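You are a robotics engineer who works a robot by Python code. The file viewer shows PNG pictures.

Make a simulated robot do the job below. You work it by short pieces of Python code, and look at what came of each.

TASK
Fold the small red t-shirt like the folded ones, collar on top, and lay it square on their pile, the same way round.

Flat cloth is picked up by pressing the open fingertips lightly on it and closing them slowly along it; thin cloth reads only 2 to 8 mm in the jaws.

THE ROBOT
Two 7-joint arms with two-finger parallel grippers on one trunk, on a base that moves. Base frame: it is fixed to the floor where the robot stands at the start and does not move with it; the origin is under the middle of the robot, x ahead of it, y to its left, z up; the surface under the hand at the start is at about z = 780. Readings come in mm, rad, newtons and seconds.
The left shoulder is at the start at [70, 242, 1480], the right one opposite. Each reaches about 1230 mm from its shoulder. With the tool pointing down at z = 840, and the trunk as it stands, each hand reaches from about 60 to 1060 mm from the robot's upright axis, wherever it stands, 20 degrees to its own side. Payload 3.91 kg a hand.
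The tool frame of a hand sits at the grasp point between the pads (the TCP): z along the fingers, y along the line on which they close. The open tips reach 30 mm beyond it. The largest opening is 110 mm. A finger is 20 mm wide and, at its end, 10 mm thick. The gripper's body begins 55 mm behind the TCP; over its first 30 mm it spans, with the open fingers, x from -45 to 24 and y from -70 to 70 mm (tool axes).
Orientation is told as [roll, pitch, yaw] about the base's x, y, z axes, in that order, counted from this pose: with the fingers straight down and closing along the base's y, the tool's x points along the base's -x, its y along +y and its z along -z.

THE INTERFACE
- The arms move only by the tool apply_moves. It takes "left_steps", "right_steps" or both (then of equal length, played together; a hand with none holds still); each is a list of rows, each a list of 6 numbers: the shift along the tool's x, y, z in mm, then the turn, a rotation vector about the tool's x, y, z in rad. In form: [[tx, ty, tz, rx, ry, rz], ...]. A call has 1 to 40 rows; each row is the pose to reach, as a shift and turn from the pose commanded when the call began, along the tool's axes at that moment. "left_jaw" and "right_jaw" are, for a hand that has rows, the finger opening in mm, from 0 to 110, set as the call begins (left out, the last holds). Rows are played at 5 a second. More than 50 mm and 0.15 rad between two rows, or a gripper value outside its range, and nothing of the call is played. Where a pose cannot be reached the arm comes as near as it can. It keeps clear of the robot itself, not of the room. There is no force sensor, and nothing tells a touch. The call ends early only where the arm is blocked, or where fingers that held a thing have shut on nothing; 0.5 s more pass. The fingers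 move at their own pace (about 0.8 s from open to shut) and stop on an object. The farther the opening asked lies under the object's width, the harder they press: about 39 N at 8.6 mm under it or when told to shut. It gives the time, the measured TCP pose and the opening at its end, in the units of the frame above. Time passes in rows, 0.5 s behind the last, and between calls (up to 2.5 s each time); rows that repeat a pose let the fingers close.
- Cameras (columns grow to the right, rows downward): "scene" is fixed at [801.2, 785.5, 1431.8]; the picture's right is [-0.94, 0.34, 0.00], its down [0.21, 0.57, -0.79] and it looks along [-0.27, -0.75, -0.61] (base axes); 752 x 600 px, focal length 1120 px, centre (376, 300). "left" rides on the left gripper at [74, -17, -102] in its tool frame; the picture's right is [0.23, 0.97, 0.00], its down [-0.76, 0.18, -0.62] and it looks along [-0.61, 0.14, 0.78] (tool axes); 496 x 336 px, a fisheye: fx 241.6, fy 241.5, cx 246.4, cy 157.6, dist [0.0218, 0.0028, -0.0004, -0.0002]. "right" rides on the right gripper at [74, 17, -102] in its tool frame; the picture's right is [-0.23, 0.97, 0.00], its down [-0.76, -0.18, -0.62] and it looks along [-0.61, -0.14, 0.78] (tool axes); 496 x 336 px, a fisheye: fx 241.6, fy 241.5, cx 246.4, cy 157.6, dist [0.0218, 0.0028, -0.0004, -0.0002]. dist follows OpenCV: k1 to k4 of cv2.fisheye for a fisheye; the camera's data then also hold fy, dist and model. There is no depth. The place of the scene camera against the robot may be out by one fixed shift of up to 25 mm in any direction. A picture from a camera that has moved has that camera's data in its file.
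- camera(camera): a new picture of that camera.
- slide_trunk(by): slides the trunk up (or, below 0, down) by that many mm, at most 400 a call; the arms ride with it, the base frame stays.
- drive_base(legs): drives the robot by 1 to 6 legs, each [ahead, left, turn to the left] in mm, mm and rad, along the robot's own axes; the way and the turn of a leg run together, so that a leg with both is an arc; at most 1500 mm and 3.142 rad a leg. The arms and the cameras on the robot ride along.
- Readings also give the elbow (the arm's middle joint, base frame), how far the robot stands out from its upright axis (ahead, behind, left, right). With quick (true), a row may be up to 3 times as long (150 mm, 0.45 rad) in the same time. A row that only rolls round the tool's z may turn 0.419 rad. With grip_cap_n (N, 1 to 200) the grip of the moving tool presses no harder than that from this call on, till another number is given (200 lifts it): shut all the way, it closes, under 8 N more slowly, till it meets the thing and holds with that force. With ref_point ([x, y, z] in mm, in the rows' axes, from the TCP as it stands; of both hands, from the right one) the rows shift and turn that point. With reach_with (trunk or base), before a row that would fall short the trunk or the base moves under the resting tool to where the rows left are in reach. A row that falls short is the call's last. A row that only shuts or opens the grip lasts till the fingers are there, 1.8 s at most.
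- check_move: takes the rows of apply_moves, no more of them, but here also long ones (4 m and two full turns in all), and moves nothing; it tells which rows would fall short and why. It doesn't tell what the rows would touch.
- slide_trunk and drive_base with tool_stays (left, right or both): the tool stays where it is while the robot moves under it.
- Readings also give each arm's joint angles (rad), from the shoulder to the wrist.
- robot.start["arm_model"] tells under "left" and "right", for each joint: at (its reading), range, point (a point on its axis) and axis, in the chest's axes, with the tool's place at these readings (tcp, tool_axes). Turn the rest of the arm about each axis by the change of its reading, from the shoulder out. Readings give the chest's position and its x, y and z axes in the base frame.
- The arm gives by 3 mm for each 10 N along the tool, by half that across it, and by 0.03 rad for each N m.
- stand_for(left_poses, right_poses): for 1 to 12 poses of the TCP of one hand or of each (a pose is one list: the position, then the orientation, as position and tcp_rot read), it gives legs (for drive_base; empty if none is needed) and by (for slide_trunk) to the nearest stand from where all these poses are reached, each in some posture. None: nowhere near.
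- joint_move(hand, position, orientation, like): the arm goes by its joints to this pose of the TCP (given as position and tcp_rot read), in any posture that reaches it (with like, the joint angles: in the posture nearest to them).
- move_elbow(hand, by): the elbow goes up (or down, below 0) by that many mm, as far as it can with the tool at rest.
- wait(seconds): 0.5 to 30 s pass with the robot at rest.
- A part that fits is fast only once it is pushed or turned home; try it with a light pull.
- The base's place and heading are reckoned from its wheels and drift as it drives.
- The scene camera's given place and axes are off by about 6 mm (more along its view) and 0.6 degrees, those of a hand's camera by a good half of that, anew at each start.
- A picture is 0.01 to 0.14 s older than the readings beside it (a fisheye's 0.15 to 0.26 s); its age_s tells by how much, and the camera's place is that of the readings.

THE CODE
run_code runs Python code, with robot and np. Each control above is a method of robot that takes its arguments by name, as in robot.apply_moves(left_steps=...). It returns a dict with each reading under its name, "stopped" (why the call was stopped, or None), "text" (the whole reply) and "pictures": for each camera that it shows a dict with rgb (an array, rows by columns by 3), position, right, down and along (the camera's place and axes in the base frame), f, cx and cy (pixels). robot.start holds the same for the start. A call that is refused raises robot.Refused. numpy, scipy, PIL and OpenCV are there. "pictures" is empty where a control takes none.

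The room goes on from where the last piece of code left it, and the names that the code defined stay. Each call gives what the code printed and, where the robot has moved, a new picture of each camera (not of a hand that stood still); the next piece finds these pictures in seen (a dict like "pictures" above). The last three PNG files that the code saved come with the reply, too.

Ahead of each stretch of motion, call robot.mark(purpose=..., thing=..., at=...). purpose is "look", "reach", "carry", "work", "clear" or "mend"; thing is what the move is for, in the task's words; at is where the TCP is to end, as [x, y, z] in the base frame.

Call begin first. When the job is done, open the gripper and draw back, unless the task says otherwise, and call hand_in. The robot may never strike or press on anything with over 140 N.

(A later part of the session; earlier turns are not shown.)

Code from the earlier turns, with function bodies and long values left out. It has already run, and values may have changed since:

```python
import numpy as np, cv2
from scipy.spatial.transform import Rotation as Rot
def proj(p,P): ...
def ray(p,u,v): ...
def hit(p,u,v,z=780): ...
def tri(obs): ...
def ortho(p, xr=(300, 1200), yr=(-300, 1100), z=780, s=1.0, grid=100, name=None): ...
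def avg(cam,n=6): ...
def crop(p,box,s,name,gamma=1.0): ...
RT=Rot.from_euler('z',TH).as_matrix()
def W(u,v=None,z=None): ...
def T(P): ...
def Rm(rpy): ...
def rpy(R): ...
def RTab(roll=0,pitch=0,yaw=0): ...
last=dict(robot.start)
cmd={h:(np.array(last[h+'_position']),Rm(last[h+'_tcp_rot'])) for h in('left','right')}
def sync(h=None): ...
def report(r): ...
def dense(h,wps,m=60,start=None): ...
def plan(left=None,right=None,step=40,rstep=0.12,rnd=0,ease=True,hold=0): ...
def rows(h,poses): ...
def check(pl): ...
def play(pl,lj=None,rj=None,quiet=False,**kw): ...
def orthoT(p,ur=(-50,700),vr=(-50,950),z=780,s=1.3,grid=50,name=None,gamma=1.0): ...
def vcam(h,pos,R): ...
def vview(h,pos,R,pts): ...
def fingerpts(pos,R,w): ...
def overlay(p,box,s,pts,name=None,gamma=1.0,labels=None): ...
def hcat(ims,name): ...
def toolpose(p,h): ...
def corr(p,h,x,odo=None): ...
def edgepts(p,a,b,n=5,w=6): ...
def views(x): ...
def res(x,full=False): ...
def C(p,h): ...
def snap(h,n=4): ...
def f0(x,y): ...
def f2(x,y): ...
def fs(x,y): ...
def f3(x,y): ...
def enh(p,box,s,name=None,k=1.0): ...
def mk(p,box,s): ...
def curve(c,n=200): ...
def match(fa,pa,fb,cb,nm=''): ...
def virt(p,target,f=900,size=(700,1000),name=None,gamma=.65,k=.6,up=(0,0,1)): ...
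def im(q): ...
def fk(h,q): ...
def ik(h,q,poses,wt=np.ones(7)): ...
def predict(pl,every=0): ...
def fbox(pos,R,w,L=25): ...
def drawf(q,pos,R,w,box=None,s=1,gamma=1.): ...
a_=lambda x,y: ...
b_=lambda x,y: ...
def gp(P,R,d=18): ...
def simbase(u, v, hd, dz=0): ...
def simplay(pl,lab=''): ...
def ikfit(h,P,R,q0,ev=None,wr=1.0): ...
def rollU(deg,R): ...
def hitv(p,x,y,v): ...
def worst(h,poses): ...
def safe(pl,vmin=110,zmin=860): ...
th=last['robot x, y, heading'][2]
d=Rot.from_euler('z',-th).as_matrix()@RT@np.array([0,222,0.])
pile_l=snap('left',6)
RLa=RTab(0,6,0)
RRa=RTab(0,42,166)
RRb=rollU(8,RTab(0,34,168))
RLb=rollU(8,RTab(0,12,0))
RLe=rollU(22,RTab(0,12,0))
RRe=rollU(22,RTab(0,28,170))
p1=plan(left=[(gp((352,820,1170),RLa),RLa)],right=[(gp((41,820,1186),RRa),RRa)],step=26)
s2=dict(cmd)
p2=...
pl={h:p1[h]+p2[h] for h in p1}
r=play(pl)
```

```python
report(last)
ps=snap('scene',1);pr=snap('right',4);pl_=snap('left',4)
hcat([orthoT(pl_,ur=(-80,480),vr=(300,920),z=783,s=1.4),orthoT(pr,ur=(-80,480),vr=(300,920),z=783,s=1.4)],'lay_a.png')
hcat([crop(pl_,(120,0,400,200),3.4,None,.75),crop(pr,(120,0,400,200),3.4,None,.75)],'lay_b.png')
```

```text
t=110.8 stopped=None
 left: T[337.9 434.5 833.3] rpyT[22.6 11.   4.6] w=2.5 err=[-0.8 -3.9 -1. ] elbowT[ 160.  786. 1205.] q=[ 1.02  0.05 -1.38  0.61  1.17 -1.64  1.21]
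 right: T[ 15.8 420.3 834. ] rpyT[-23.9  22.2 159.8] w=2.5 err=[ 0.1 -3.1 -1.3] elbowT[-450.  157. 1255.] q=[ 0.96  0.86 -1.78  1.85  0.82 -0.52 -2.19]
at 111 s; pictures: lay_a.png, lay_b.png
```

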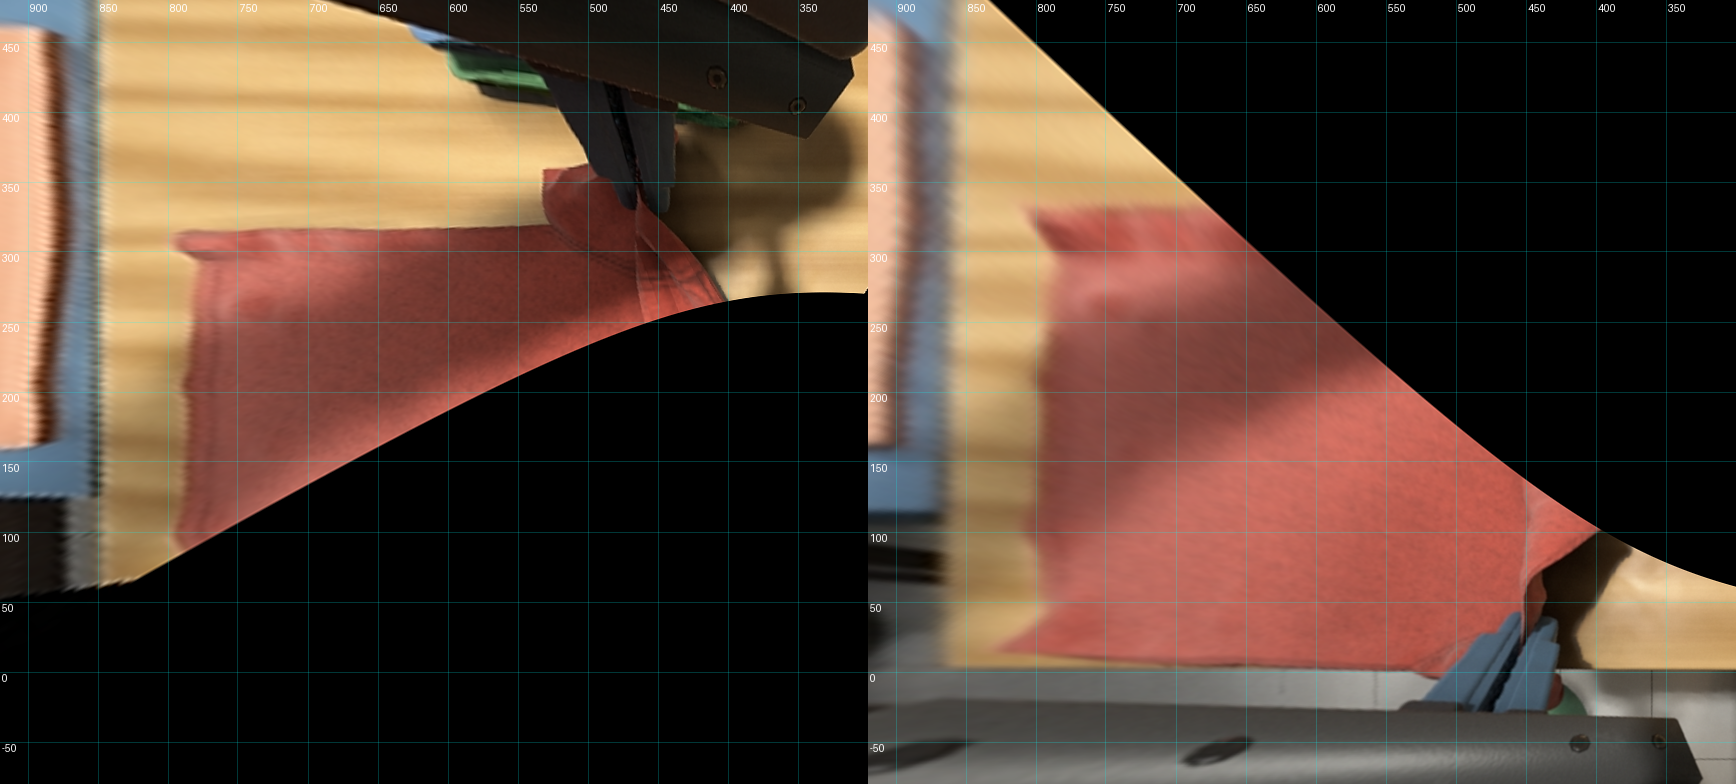

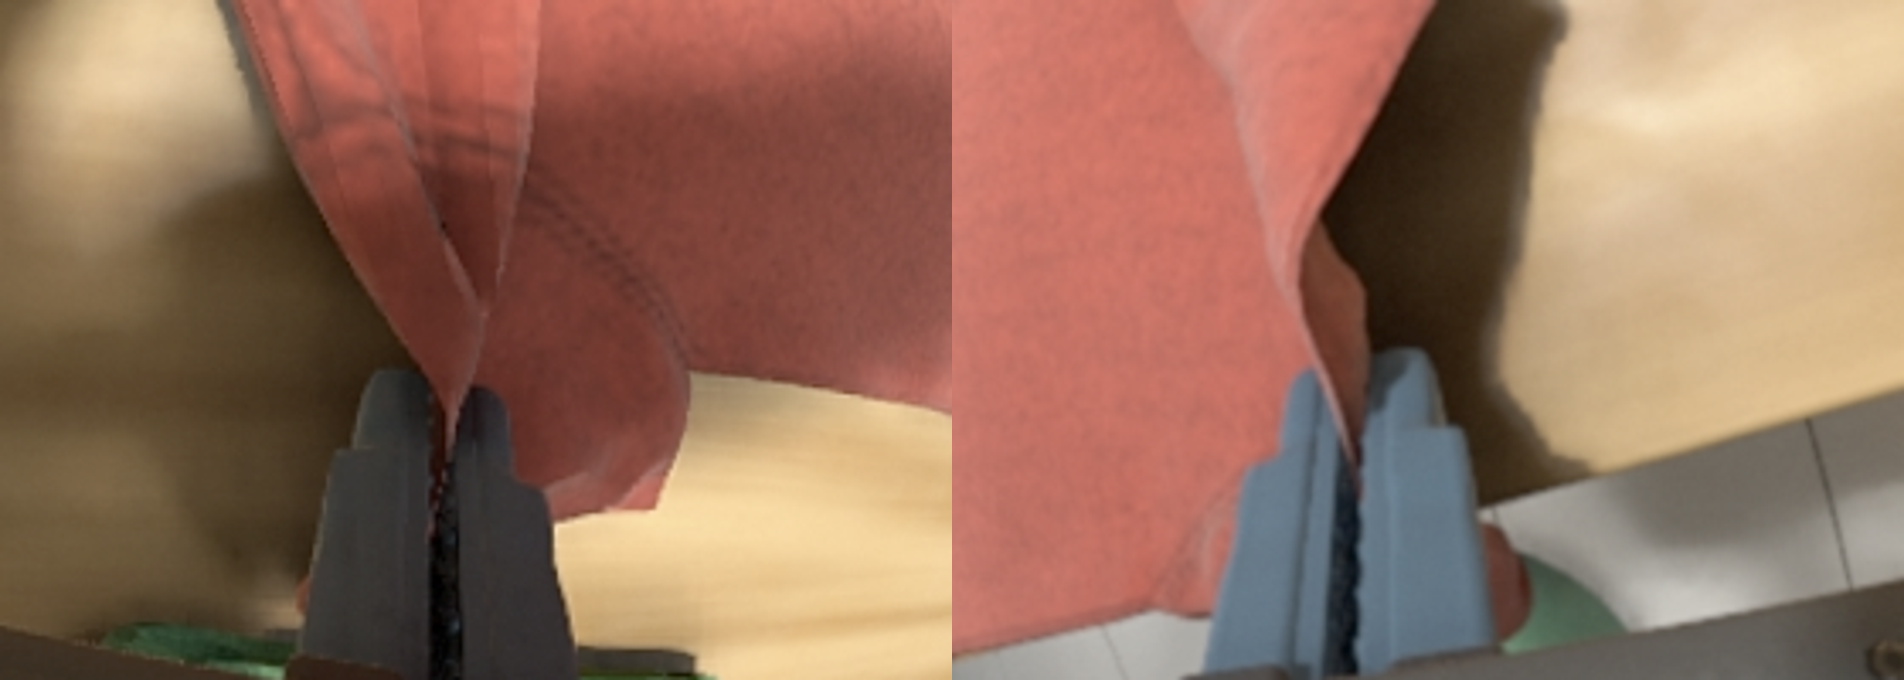

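```python
RLf=rollU(28,RTab(0,12,0));RRf=rollU(28,RTab(0,26,170))
robot.mark(purpose='work',thing='the small red t-shirt: lay it flat, face down',at=gp((337,442,804),RLf).tolist())
pl=plan(left=[(gp((337,442,804),RLf),RLf)],right=[(gp((27,424,805),RRf),RRf)],step=9,rstep=.06)
safe(pl);play(pl,quiet=True)
robot.mark(purpose='clear',thing='the small red t-shirt',at=W(230,770,1050).tolist())
off=RT@np.array([0,-42,55.])
pl=plan(left=[(cmd['left'][0]+off,RLf),(W(300,520,980),RTab(10,10,-30)),(W(230,770,1050),RTab(0,10,-90))],
        right=[(cmd['right'][0]+off,RRf),(W(70,385,970),RTab(-10,15,140)),(W(200,410,1050),RTab(0,5,90))],step=34,rstep=.12,rnd=.4)
for h in pl: pl[h]=[cmd[h]]*2+pl[h]
safe(pl)
r=play(pl,lj=26,rj=26)
```

```text
left 3 q [ 1.05 -0.15 -1.42  0.18  1.15 -1.62  1.03] elbow [  94.  688. 1222.] min v/z [ 688. 1208.] wrist [378. 349. 986.] min v/z [349. 986.] maxerr 3.9
right 3 q [ 1.02  0.82 -1.87  1.76  1.12 -0.42 -2.37] elbow [-423.  147. 1260.] min v/z [ 147. 1249.] wrist [-63. 350. 977.] min v/z [350. 977.] maxerr 0.0
worst-case right elbow v 135
3 rows: left hand would fall short: row 3 (row 3: the arm is stretched; short by 6.0 mm and 0.035 rad; the last pose is in reach with the trunk moved by -50.0 mm; with reach_with the robot looks for a place from which the rows are in reach)
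Traceback (most recent call last):
  File "code63", line 5, in <module>
    safe(pl);play(pl,quiet=True)
    ~~~~^^^^
  File "code59", line 16, in safe
    r=check(pl);assert 'every row is in reach' in r['text']
                       ^^^^^^^^^^^^^^^^^^^^^^^^^^^^^^^^^^^^
AssertionError
at 111 s; pictures: scene
```

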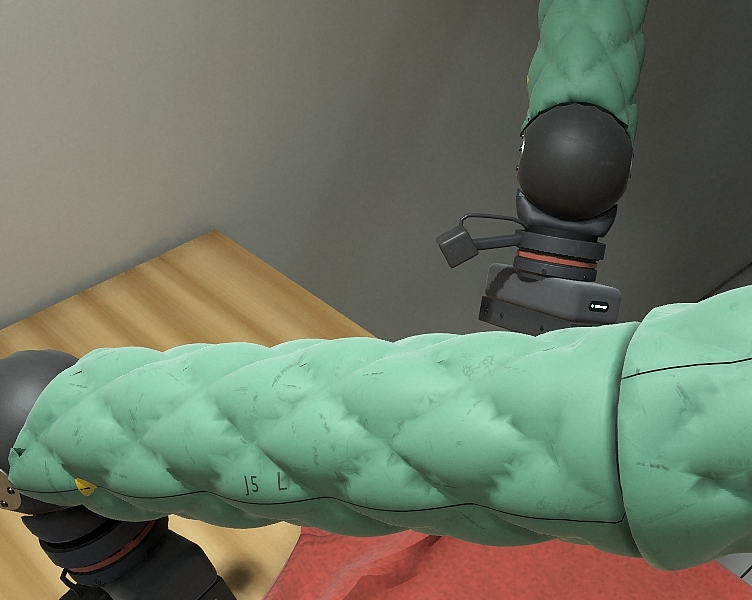

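```python
RLf=rollU(22,RTab(0,4,0));RRf=rollU(26,RTab(0,26,170))
p1=plan(left=[(gp((337,444,803),RLf),RLf)],right=[(gp((27,425,805),RRf),RRf)],step=9,rstep=.06)
s2=dict(cmd)
for h in p1: cmd[h]=p1[h][-1]
off=RT@np.array([-6,-32,60.])
p2=plan(left=[(cmd['left'][0]+off,RLf),(W(300,520,980),RTab(8,8,-30)),(W(230,770,1050),RTab(0,10,-90))],
        right=[(cmd['right'][0]+off,RRf),(W(70,395,970),RTab(-10,15,140)),(W(200,420,1050),RTab(0,5,90))],step=34,rstep=.12,rnd=.4)
for h in p2: p2[h]=[cmd[h]]*2+p2[h]
cmd.update(s2)
safe({h:p1[h]+p2[h] for h in p1})
robot.mark(purpose='work',thing='the small red t-shirt: lay it flat, face down',at=p1['left'][-1][0].tolist())
play(p1,quiet=True)
robot.mark(purpose='clear',thing='the small red t-shirt',at=W(230,770,1050).tolist())
r=play(p2,lj=26,rj=26)
pr=snap('right',6);pl_=snap('left',6)
orthoT(pl_,ur=(-100,500),vr=(300,900),z=783,s=2,name='flat_l.png');orthoT(pr,ur=(-100,500),vr=(300,900),z=783,s=2,name='flat_r.png')
```

```text
left 23 q [ 1.08  0.97 -1.48  2.06  1.2  -1.59  0.13] elbow [ 260. 1228. 1328.] min v/z [ 772. 1199.] wrist [ 230.  737. 1237.] min v/z [343. 995.] maxerr 0.1
right 23 q [ 1.21  0.5  -1.53  1.65  1.16 -1.52 -0.99] elbow [-234.  196. 1303.] min v/z [ 129. 1247.] wrist [ 200.  437. 1239.] min v/z [332. 980.] maxerr 0.2
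worst-case right elbow v 118
23 rows: every row is in reach
t=118.2 stopped=None
 left: T[ 229.6  768.9 1049.7] rpyT[  0.   10.1 -89.9] w=25.5 err=[-0.4 -1.1 -0.3] elbowT[ 265. 1231. 1328.] q=[ 1.1   0.96 -1.51  2.08  1.2  -1.6   0.17]
 right: T[ 200.1  418.3 1049.8] rpyT[ 0.1  4.7 90.1] w=25.5 err=[ 0.1 -1.7 -0.2] elbowT[-243.  197. 1314.] q=[ 1.22  0.52 -1.54  1.68  1.18 -1.5  -0.98]
at 118 s; pictures: scene, right, left, flat_l.png, flat_r.png
```

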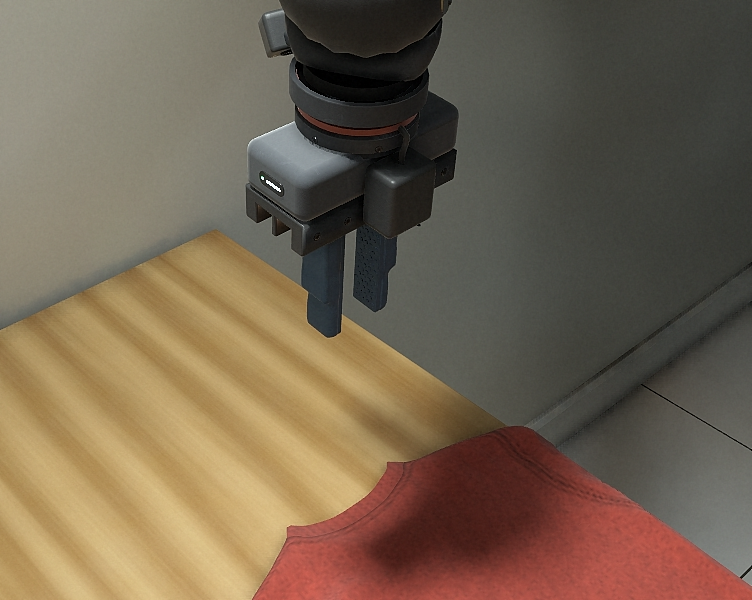

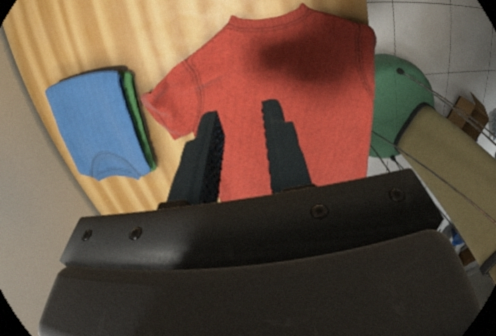

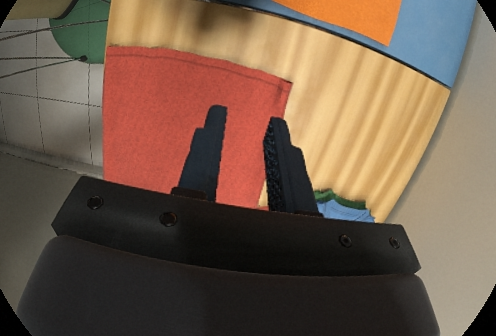

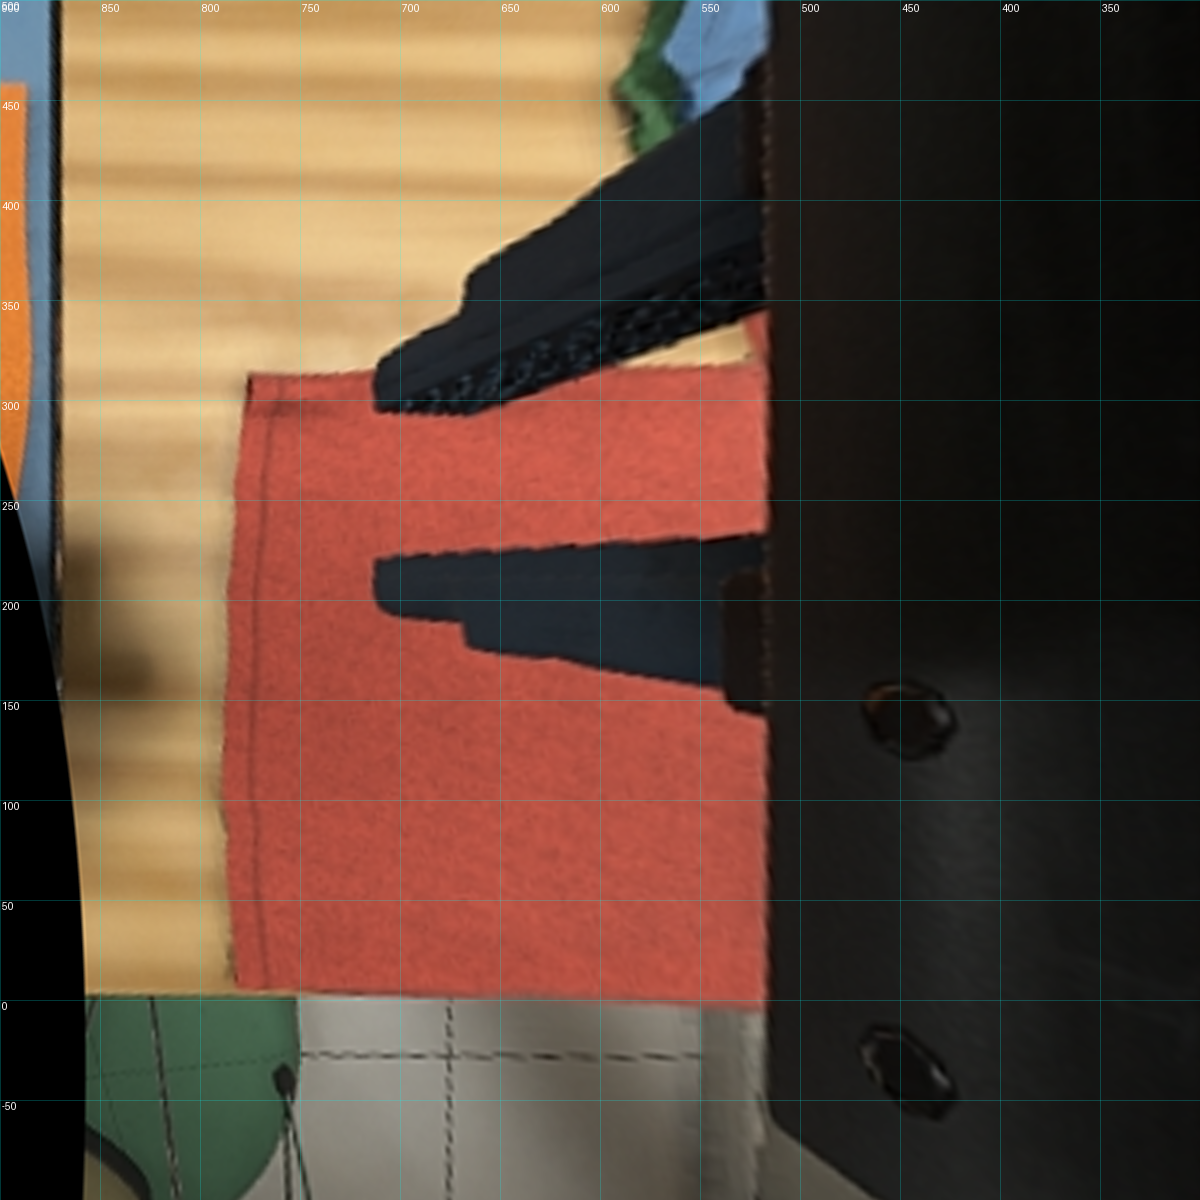

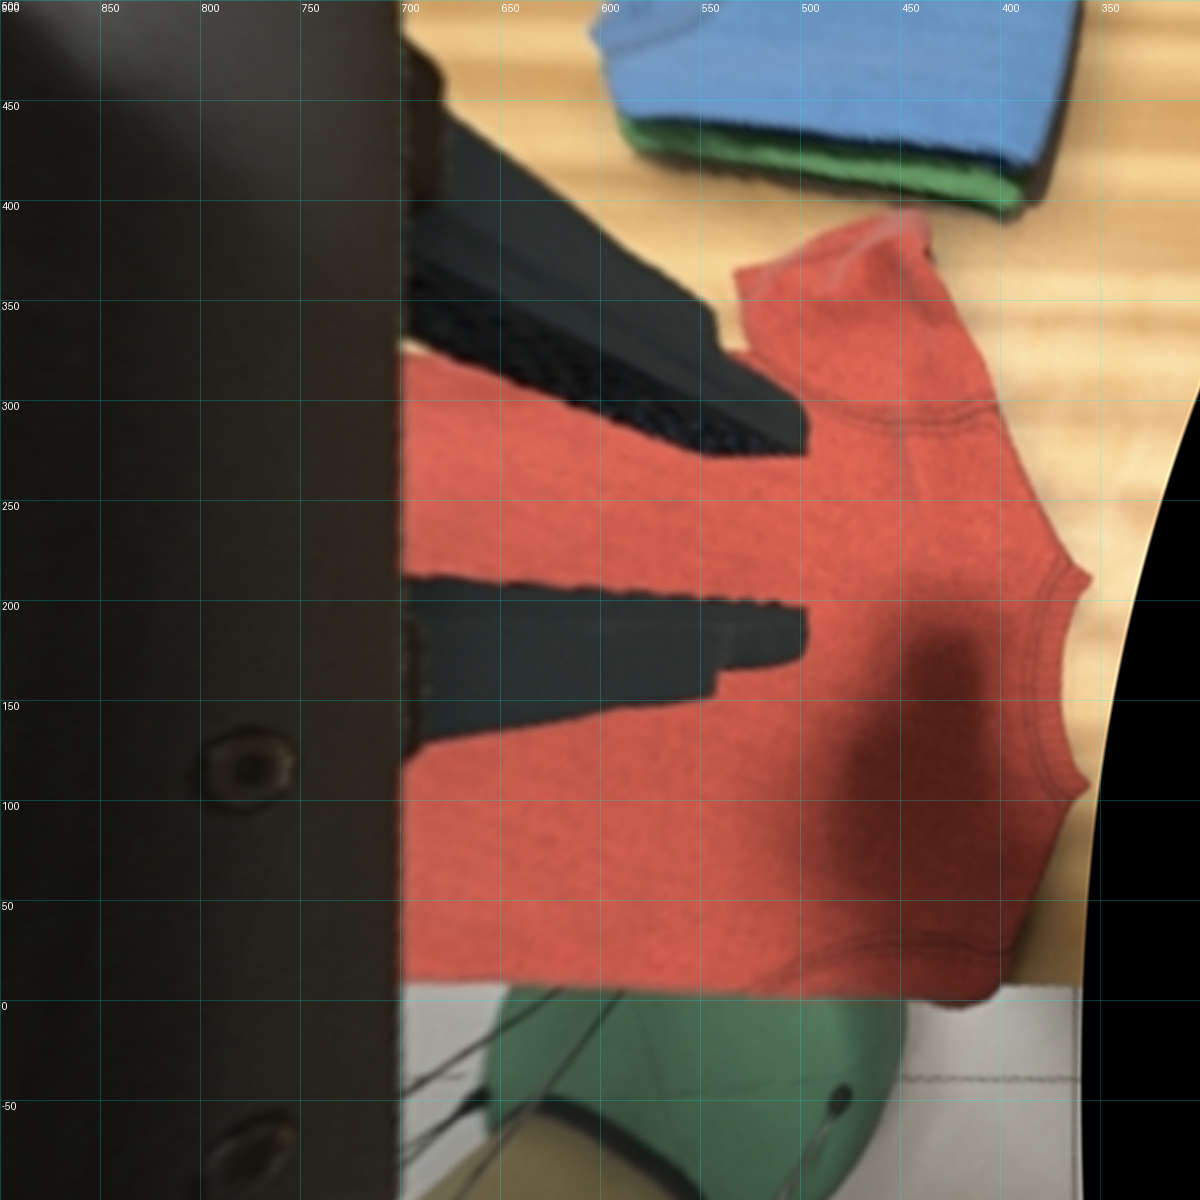

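```python
flatR,flatL=pr,pl_
robot.mark(purpose='reach',thing='far sleeve and far hem corner of the small red t-shirt',at=W(362,484,865).tolist())
r=robot.slide_trunk(by=-150)
for k,v in r.items():
    if k not in('pictures','text'): last[k]=v
sync()
RLg=RTab(0,0,-90);RRg=RTab(0,0,108)
pl=plan(left=[(W(302,758,862),RLg)],right=[(W(362,484,865),RRg)],step=30,rstep=.1)
safe(pl)
r=play(pl,lj=42,rj=42)
pr=snap('right',6);pl_=snap('left',6)
hcat([orthoT(pl_,ur=(230,370),vr=(680,830),z=783,s=5,grid=10),orthoT(pr,ur=(300,440),vr=(400,570),z=785,s=5,grid=10)],'g.png')
hcat([crop(pl_,(120,0,380,200),3.4,None,.8),crop(pr,(120,0,380,200),3.4,None,.8)],'g2.png')
```

```text
left 7 q [ 1.07  0.98 -1.48  1.91  1.19 -1.35 -0.02] elbow [ 258. 1241. 1174.] min v/z [1228. 1174.] wrist [ 302.  758. 1052.] min v/z [ 738. 1052.] maxerr 0.1
right 7 q [ 1.22  0.17 -1.54  1.16  1.26 -1.41 -1.47] elbow [-101.  317. 1147.] min v/z [ 205. 1147.] wrist [ 362.  484. 1055.] min v/z [ 438. 1055.] maxerr 0.0
worst-case right elbow v 198
7 rows: every row is in reach
t=123.0 stopped=None
 left: T[303.  758.2 860.2] rpyT[  0.    0.3 -89.9] w=42.5 err=[ 1.   0.2 -1.8] elbowT[ 258. 1246. 1172.] q=[ 1.06  0.98 -1.48  1.94  1.18 -1.37  0.  ]
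 right: T[363.3 483.9 864.1] rpyT[ -0.1   0.2 107.7] w=42.5 err=[ 1.3 -0.1 -0.9] elbowT[-108.  311. 1150.] q=[ 1.23  0.2  -1.54  1.2   1.25 -1.41 -1.44]
at 123 s; pictures: scene, right, left, g.png, g2.png
```

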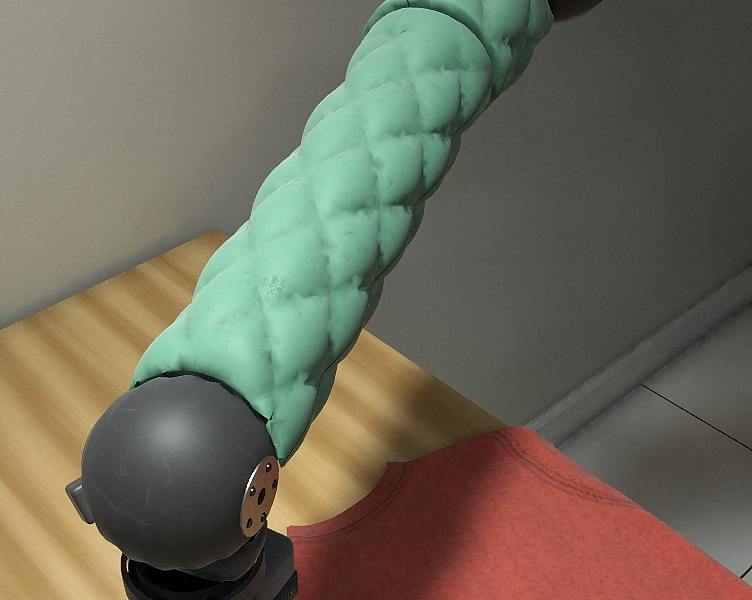

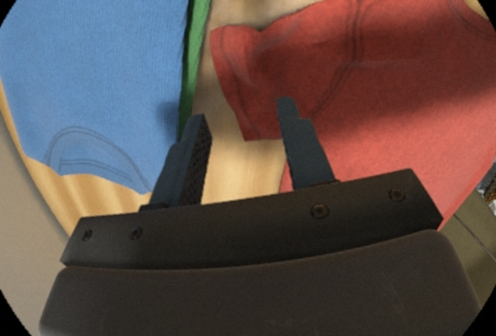

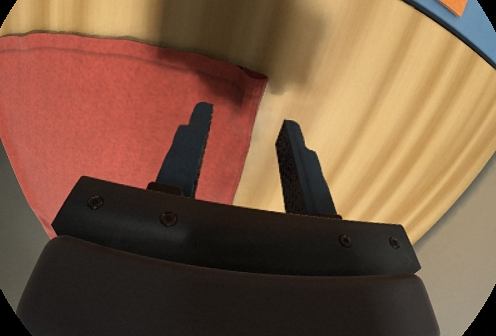

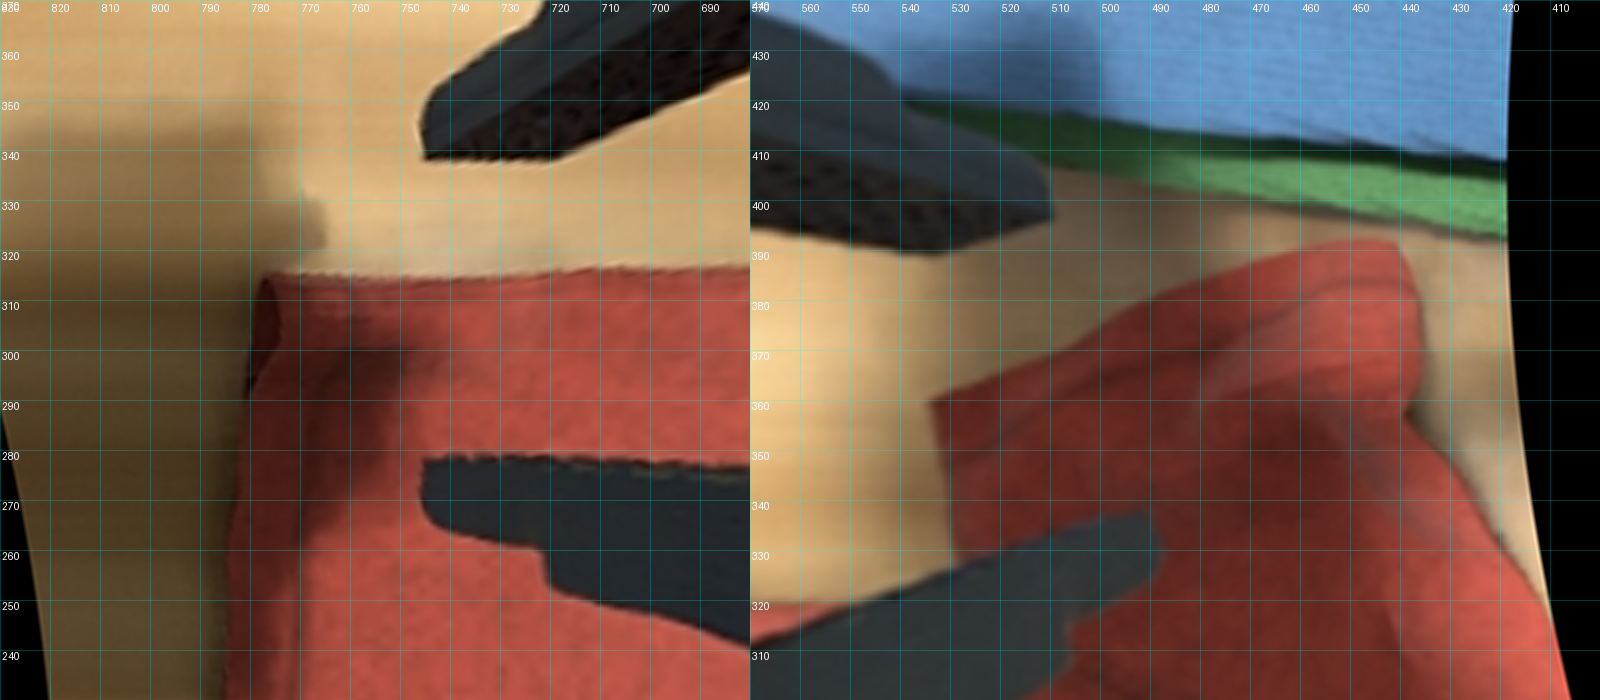

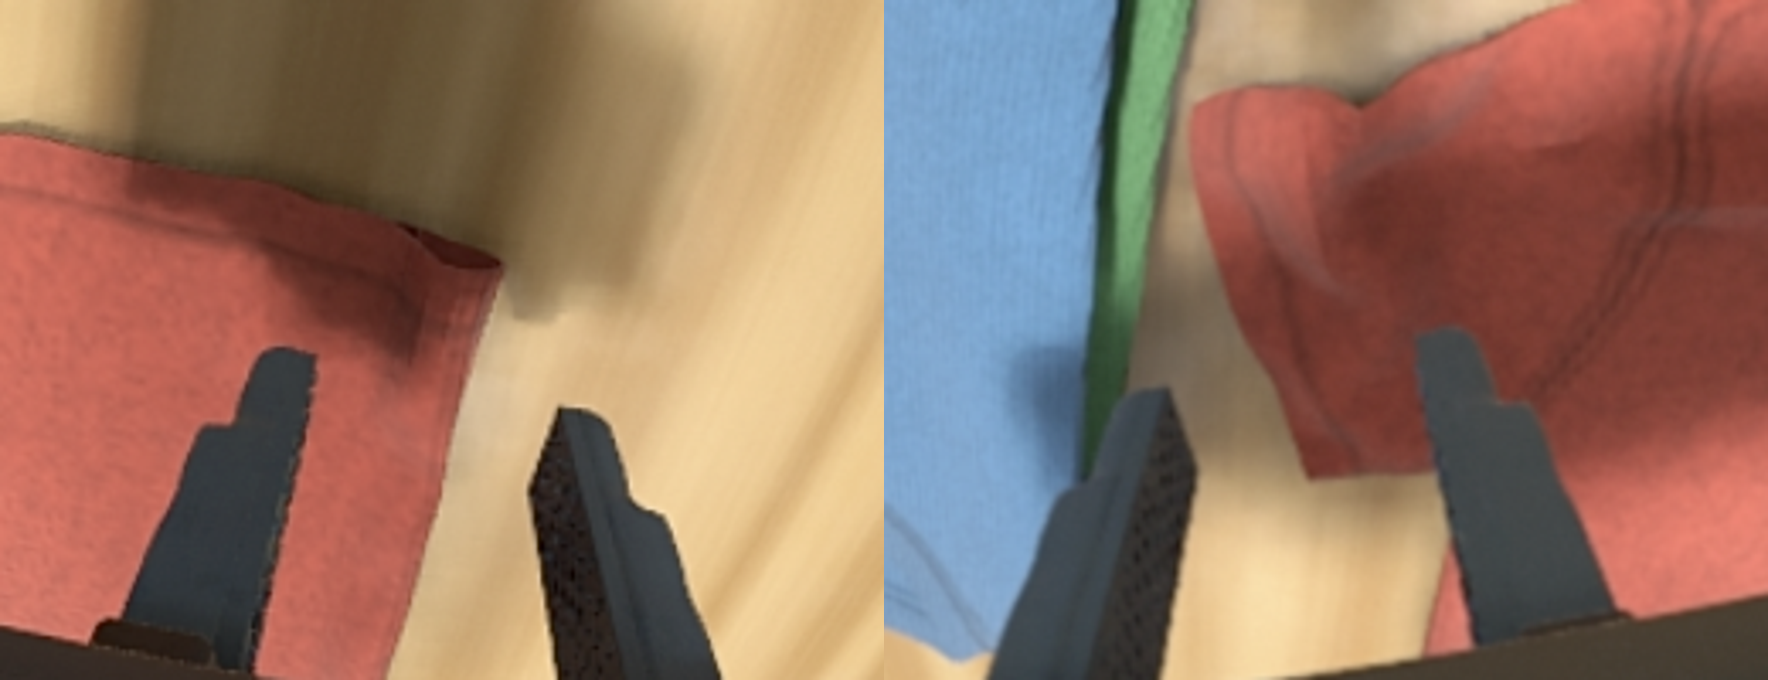

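```python
RRg=RTab(0,0,111)
robot.mark(purpose='reach',thing='far sleeve and far hem corner of the small red t-shirt',at=W(366,485,807).tolist())
pl=plan(left=[(W(299,760,825),RLg),(W(299,760,807.5),RLg)],right=[(W(366,485,825),RRg),(W(366,485,807),RRg)],step=13,rstep=.1,rnd=.3)
safe(pl)
r=play(pl,lj=38,rj=38)
pr=snap('right',3);pl_=snap('left',3)
hcat([crop(pl_,(150,30,350,190),4.5,None,.7),crop(pr,(150,30,350,190),4.5,None,.7)],'g2.png')
```

```text
left 6 q [ 1.01  0.95 -1.5   1.86  1.14 -1.3  -0.02] elbow [ 254. 1235. 1148.] min v/z [1235. 1148.] wrist [299. 760. 998.] min v/z [758. 998.] maxerr 0.2
right 6 q [ 1.18  0.14 -1.56  1.07  1.24 -1.35 -1.56] elbow [ -96.  338. 1120.] min v/z [ 318. 1120.] wrist [366. 485. 997.] min v/z [484. 997.] maxerr 0.1
worst-case right elbow v 312
6 rows: every row is in reach
t=124.6 stopped=None
 left: T[299.3 759.5 812.2] rpyT[ -0.4   0.2 -90. ] w=37.4 err=[ 0.3 -0.5  4.7] elbowT[ 254. 1239. 1153.] q=[ 1.02  0.96 -1.5   1.88  1.14 -1.31 -0.01]
 right: T[366.8 484.2 811.9] rpyT[  0.3   0.6 110.8] w=37.6 err=[ 0.8 -0.8  4.9] elbowT[-103.  334. 1125.] q=[ 1.18  0.15 -1.56  1.11  1.23 -1.36 -1.53]
at 125 s; pictures: scene, right, left, g2.png
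```

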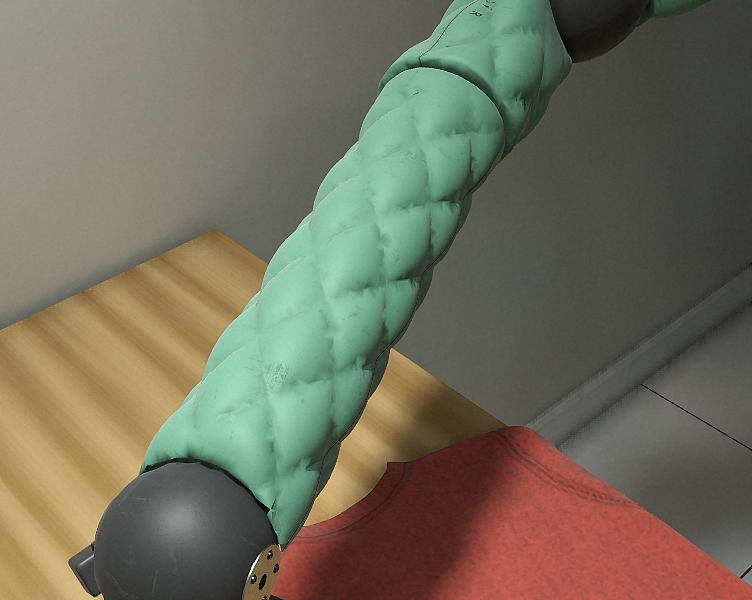

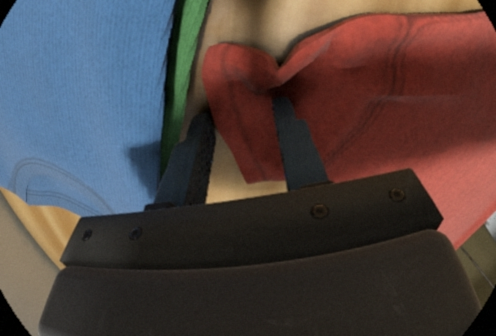

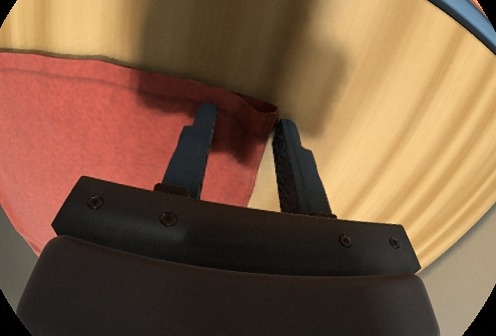

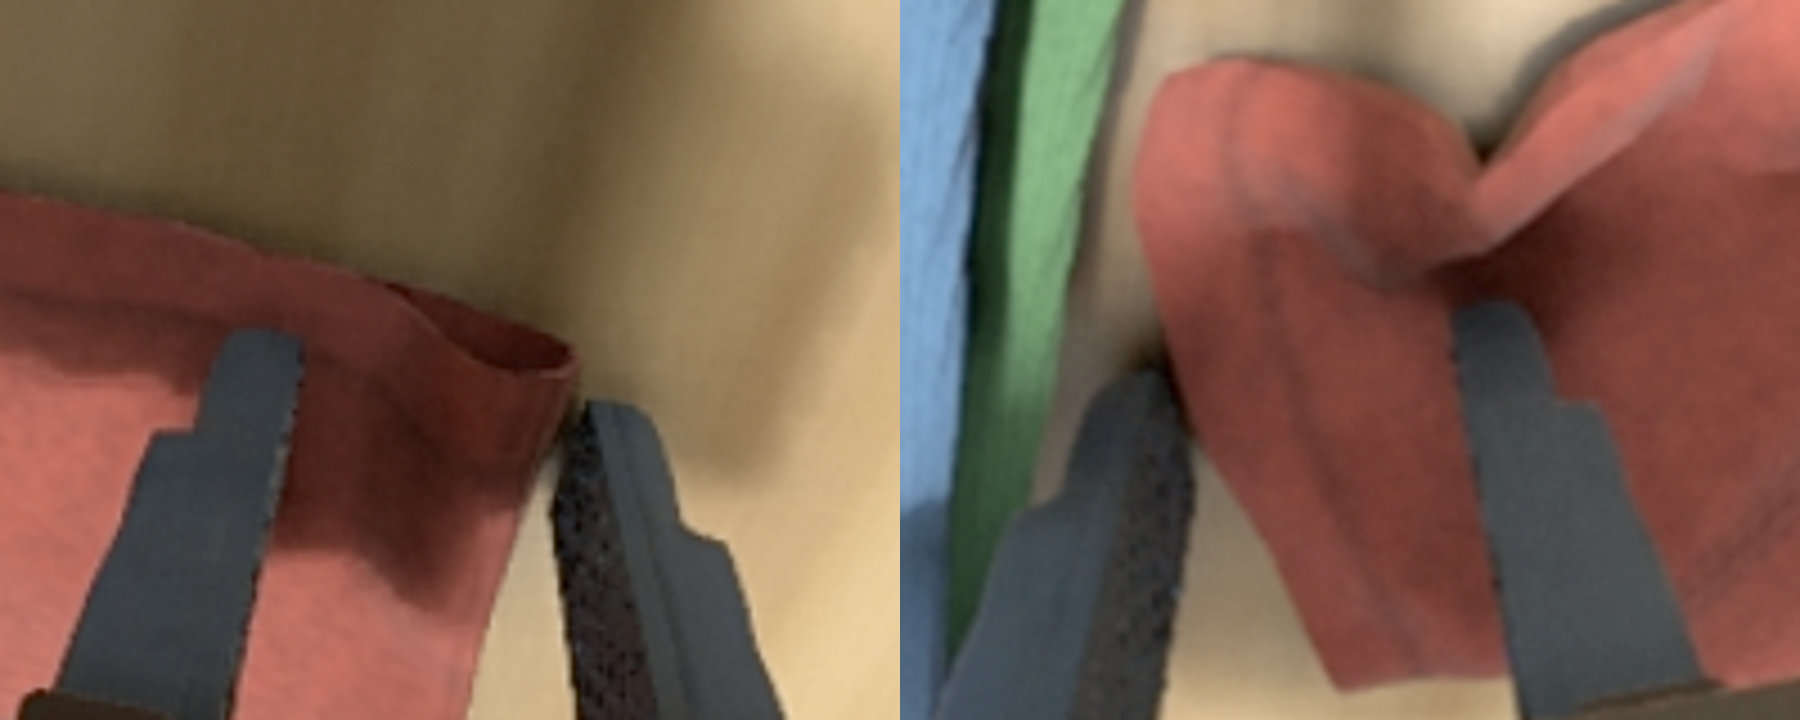

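```python
robot.mark(purpose='reach',thing='far sleeve and far hem corner of the small red t-shirt',at=W(366,485,810).tolist())
pl=plan(left=[(W(299,760,809.5),rollU(0,RLg))],right=[(W(366,485,809),RRg)],ease=False,hold=4)
r=play(pl,lj=0,rj=0,grip_cap_n=28)
pr=snap('right',3);pl_=snap('left',3)
hcat([crop(pl_,(150,30,350,190),4.5,None,.7),crop(pr,(150,30,350,190),4.5,None,.7)],'g2.png')
```

```text
t=126.0 stopped=None
 left: T[299.5 758.7 812.3] rpyT[ -0.4   0.1 -90.3] w=3.6 err=[ 0.5 -1.3  2.8] elbowT[ 254. 1238. 1153.] q=[ 1.02  0.96 -1.5   1.88  1.14 -1.31 -0.01]
 right: T[367.4 483.7 812.1] rpyT[  0.3   0.3 110.7] w=3.4 err=[ 1.4 -1.3  3.1] elbowT[-103.  334. 1124.] q=[ 1.18  0.15 -1.55  1.1   1.23 -1.36 -1.53]
at 126 s; pictures: scene, right, left, g2.png
```

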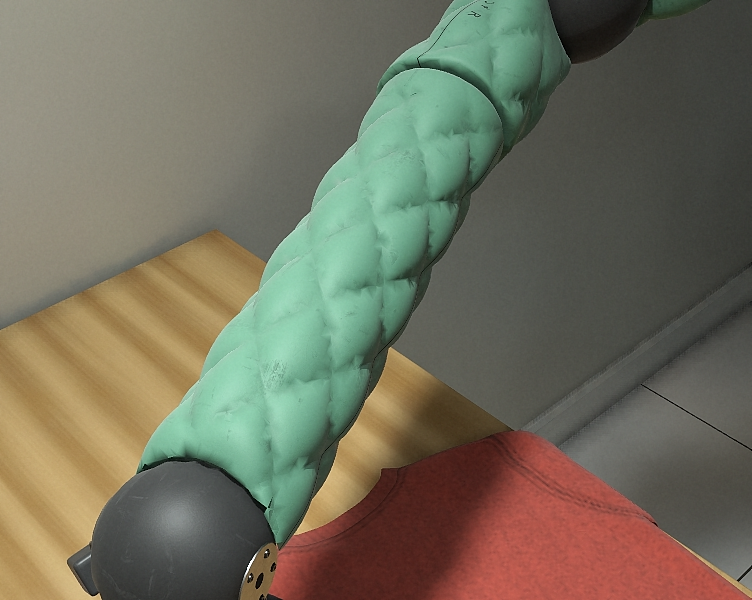

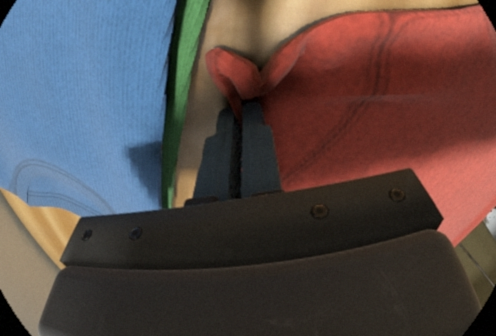

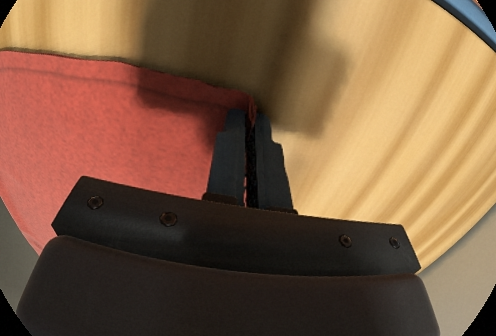

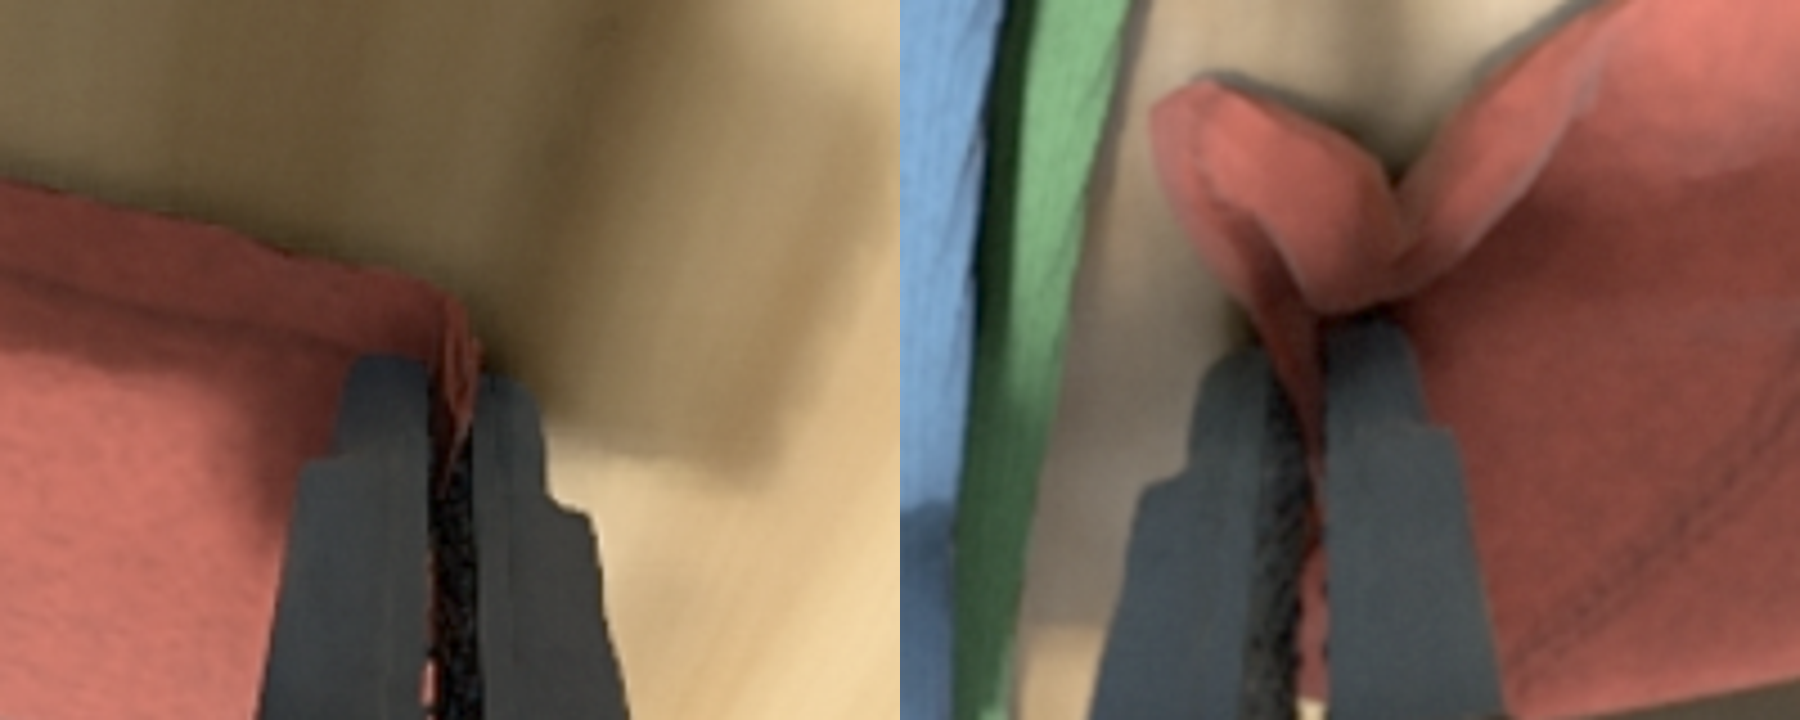

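```python
robot.mark(purpose='work',thing='the small red t-shirt: draw it fully onto the table',at=W(452,484,872).tolist())
pl=plan(left=[(W(303,759,845),RLg),(W(383,759,855),RLg)],right=[(W(371,484,858),RTab(0,0,108)),(W(452,484,872),RTab(0,0,100))],step=16,rstep=.1,rnd=.4)
safe(pl)
r=play(pl)
ps=snap('scene',1);pr=snap('right',3);pl_=snap('left',3)
hcat([orthoT(pl_,ur=(-20,480),vr=(560,880),z=783,s=2),orthoT(pr,ur=(-20,480),vr=(320,640),z=783,s=2),orthoT(ps,ur=(-20,480),vr=(300,580),z=783,s=2)],'g.png')
```

```text
left 10 q [ 1.09  0.95 -1.46  1.73  1.24 -1.33 -0.18] elbow [ 263. 1228. 1174.] min v/z [1228. 1152.] wrist [ 383.  759. 1045.] min v/z [ 759. 1005.] maxerr 0.2
right 10 q [ 1.25 -0.05 -1.49  0.74  1.28 -1.4  -1.53] elbow [ -34.  414. 1160.] min v/z [ 332. 1122.] wrist [ 452.  484. 1062.] min v/z [ 484. 1006.] maxerr 0.2
worst-case right elbow v 326
10 rows: every row is in reach
t=128.7 stopped=None
 left: T[384.1 758.3 853.3] rpyT[  0.    0.1 -90.3] w=3.4 err=[ 1.1 -0.7 -1.7] elbowT[ 264. 1234. 1177.] q=[ 1.09  0.96 -1.46  1.77  1.23 -1.34 -0.16]
 right: T[452.9 482.6 871. ] rpyT[ 0.   0.2 99.9] w=3.5 err=[ 0.9 -1.4 -1. ] elbowT[ -44.  396. 1162.] q=[ 1.25 -0.   -1.5   0.83  1.27 -1.4  -1.49]
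at 129 s; pictures: scene, right, left, g.png
```

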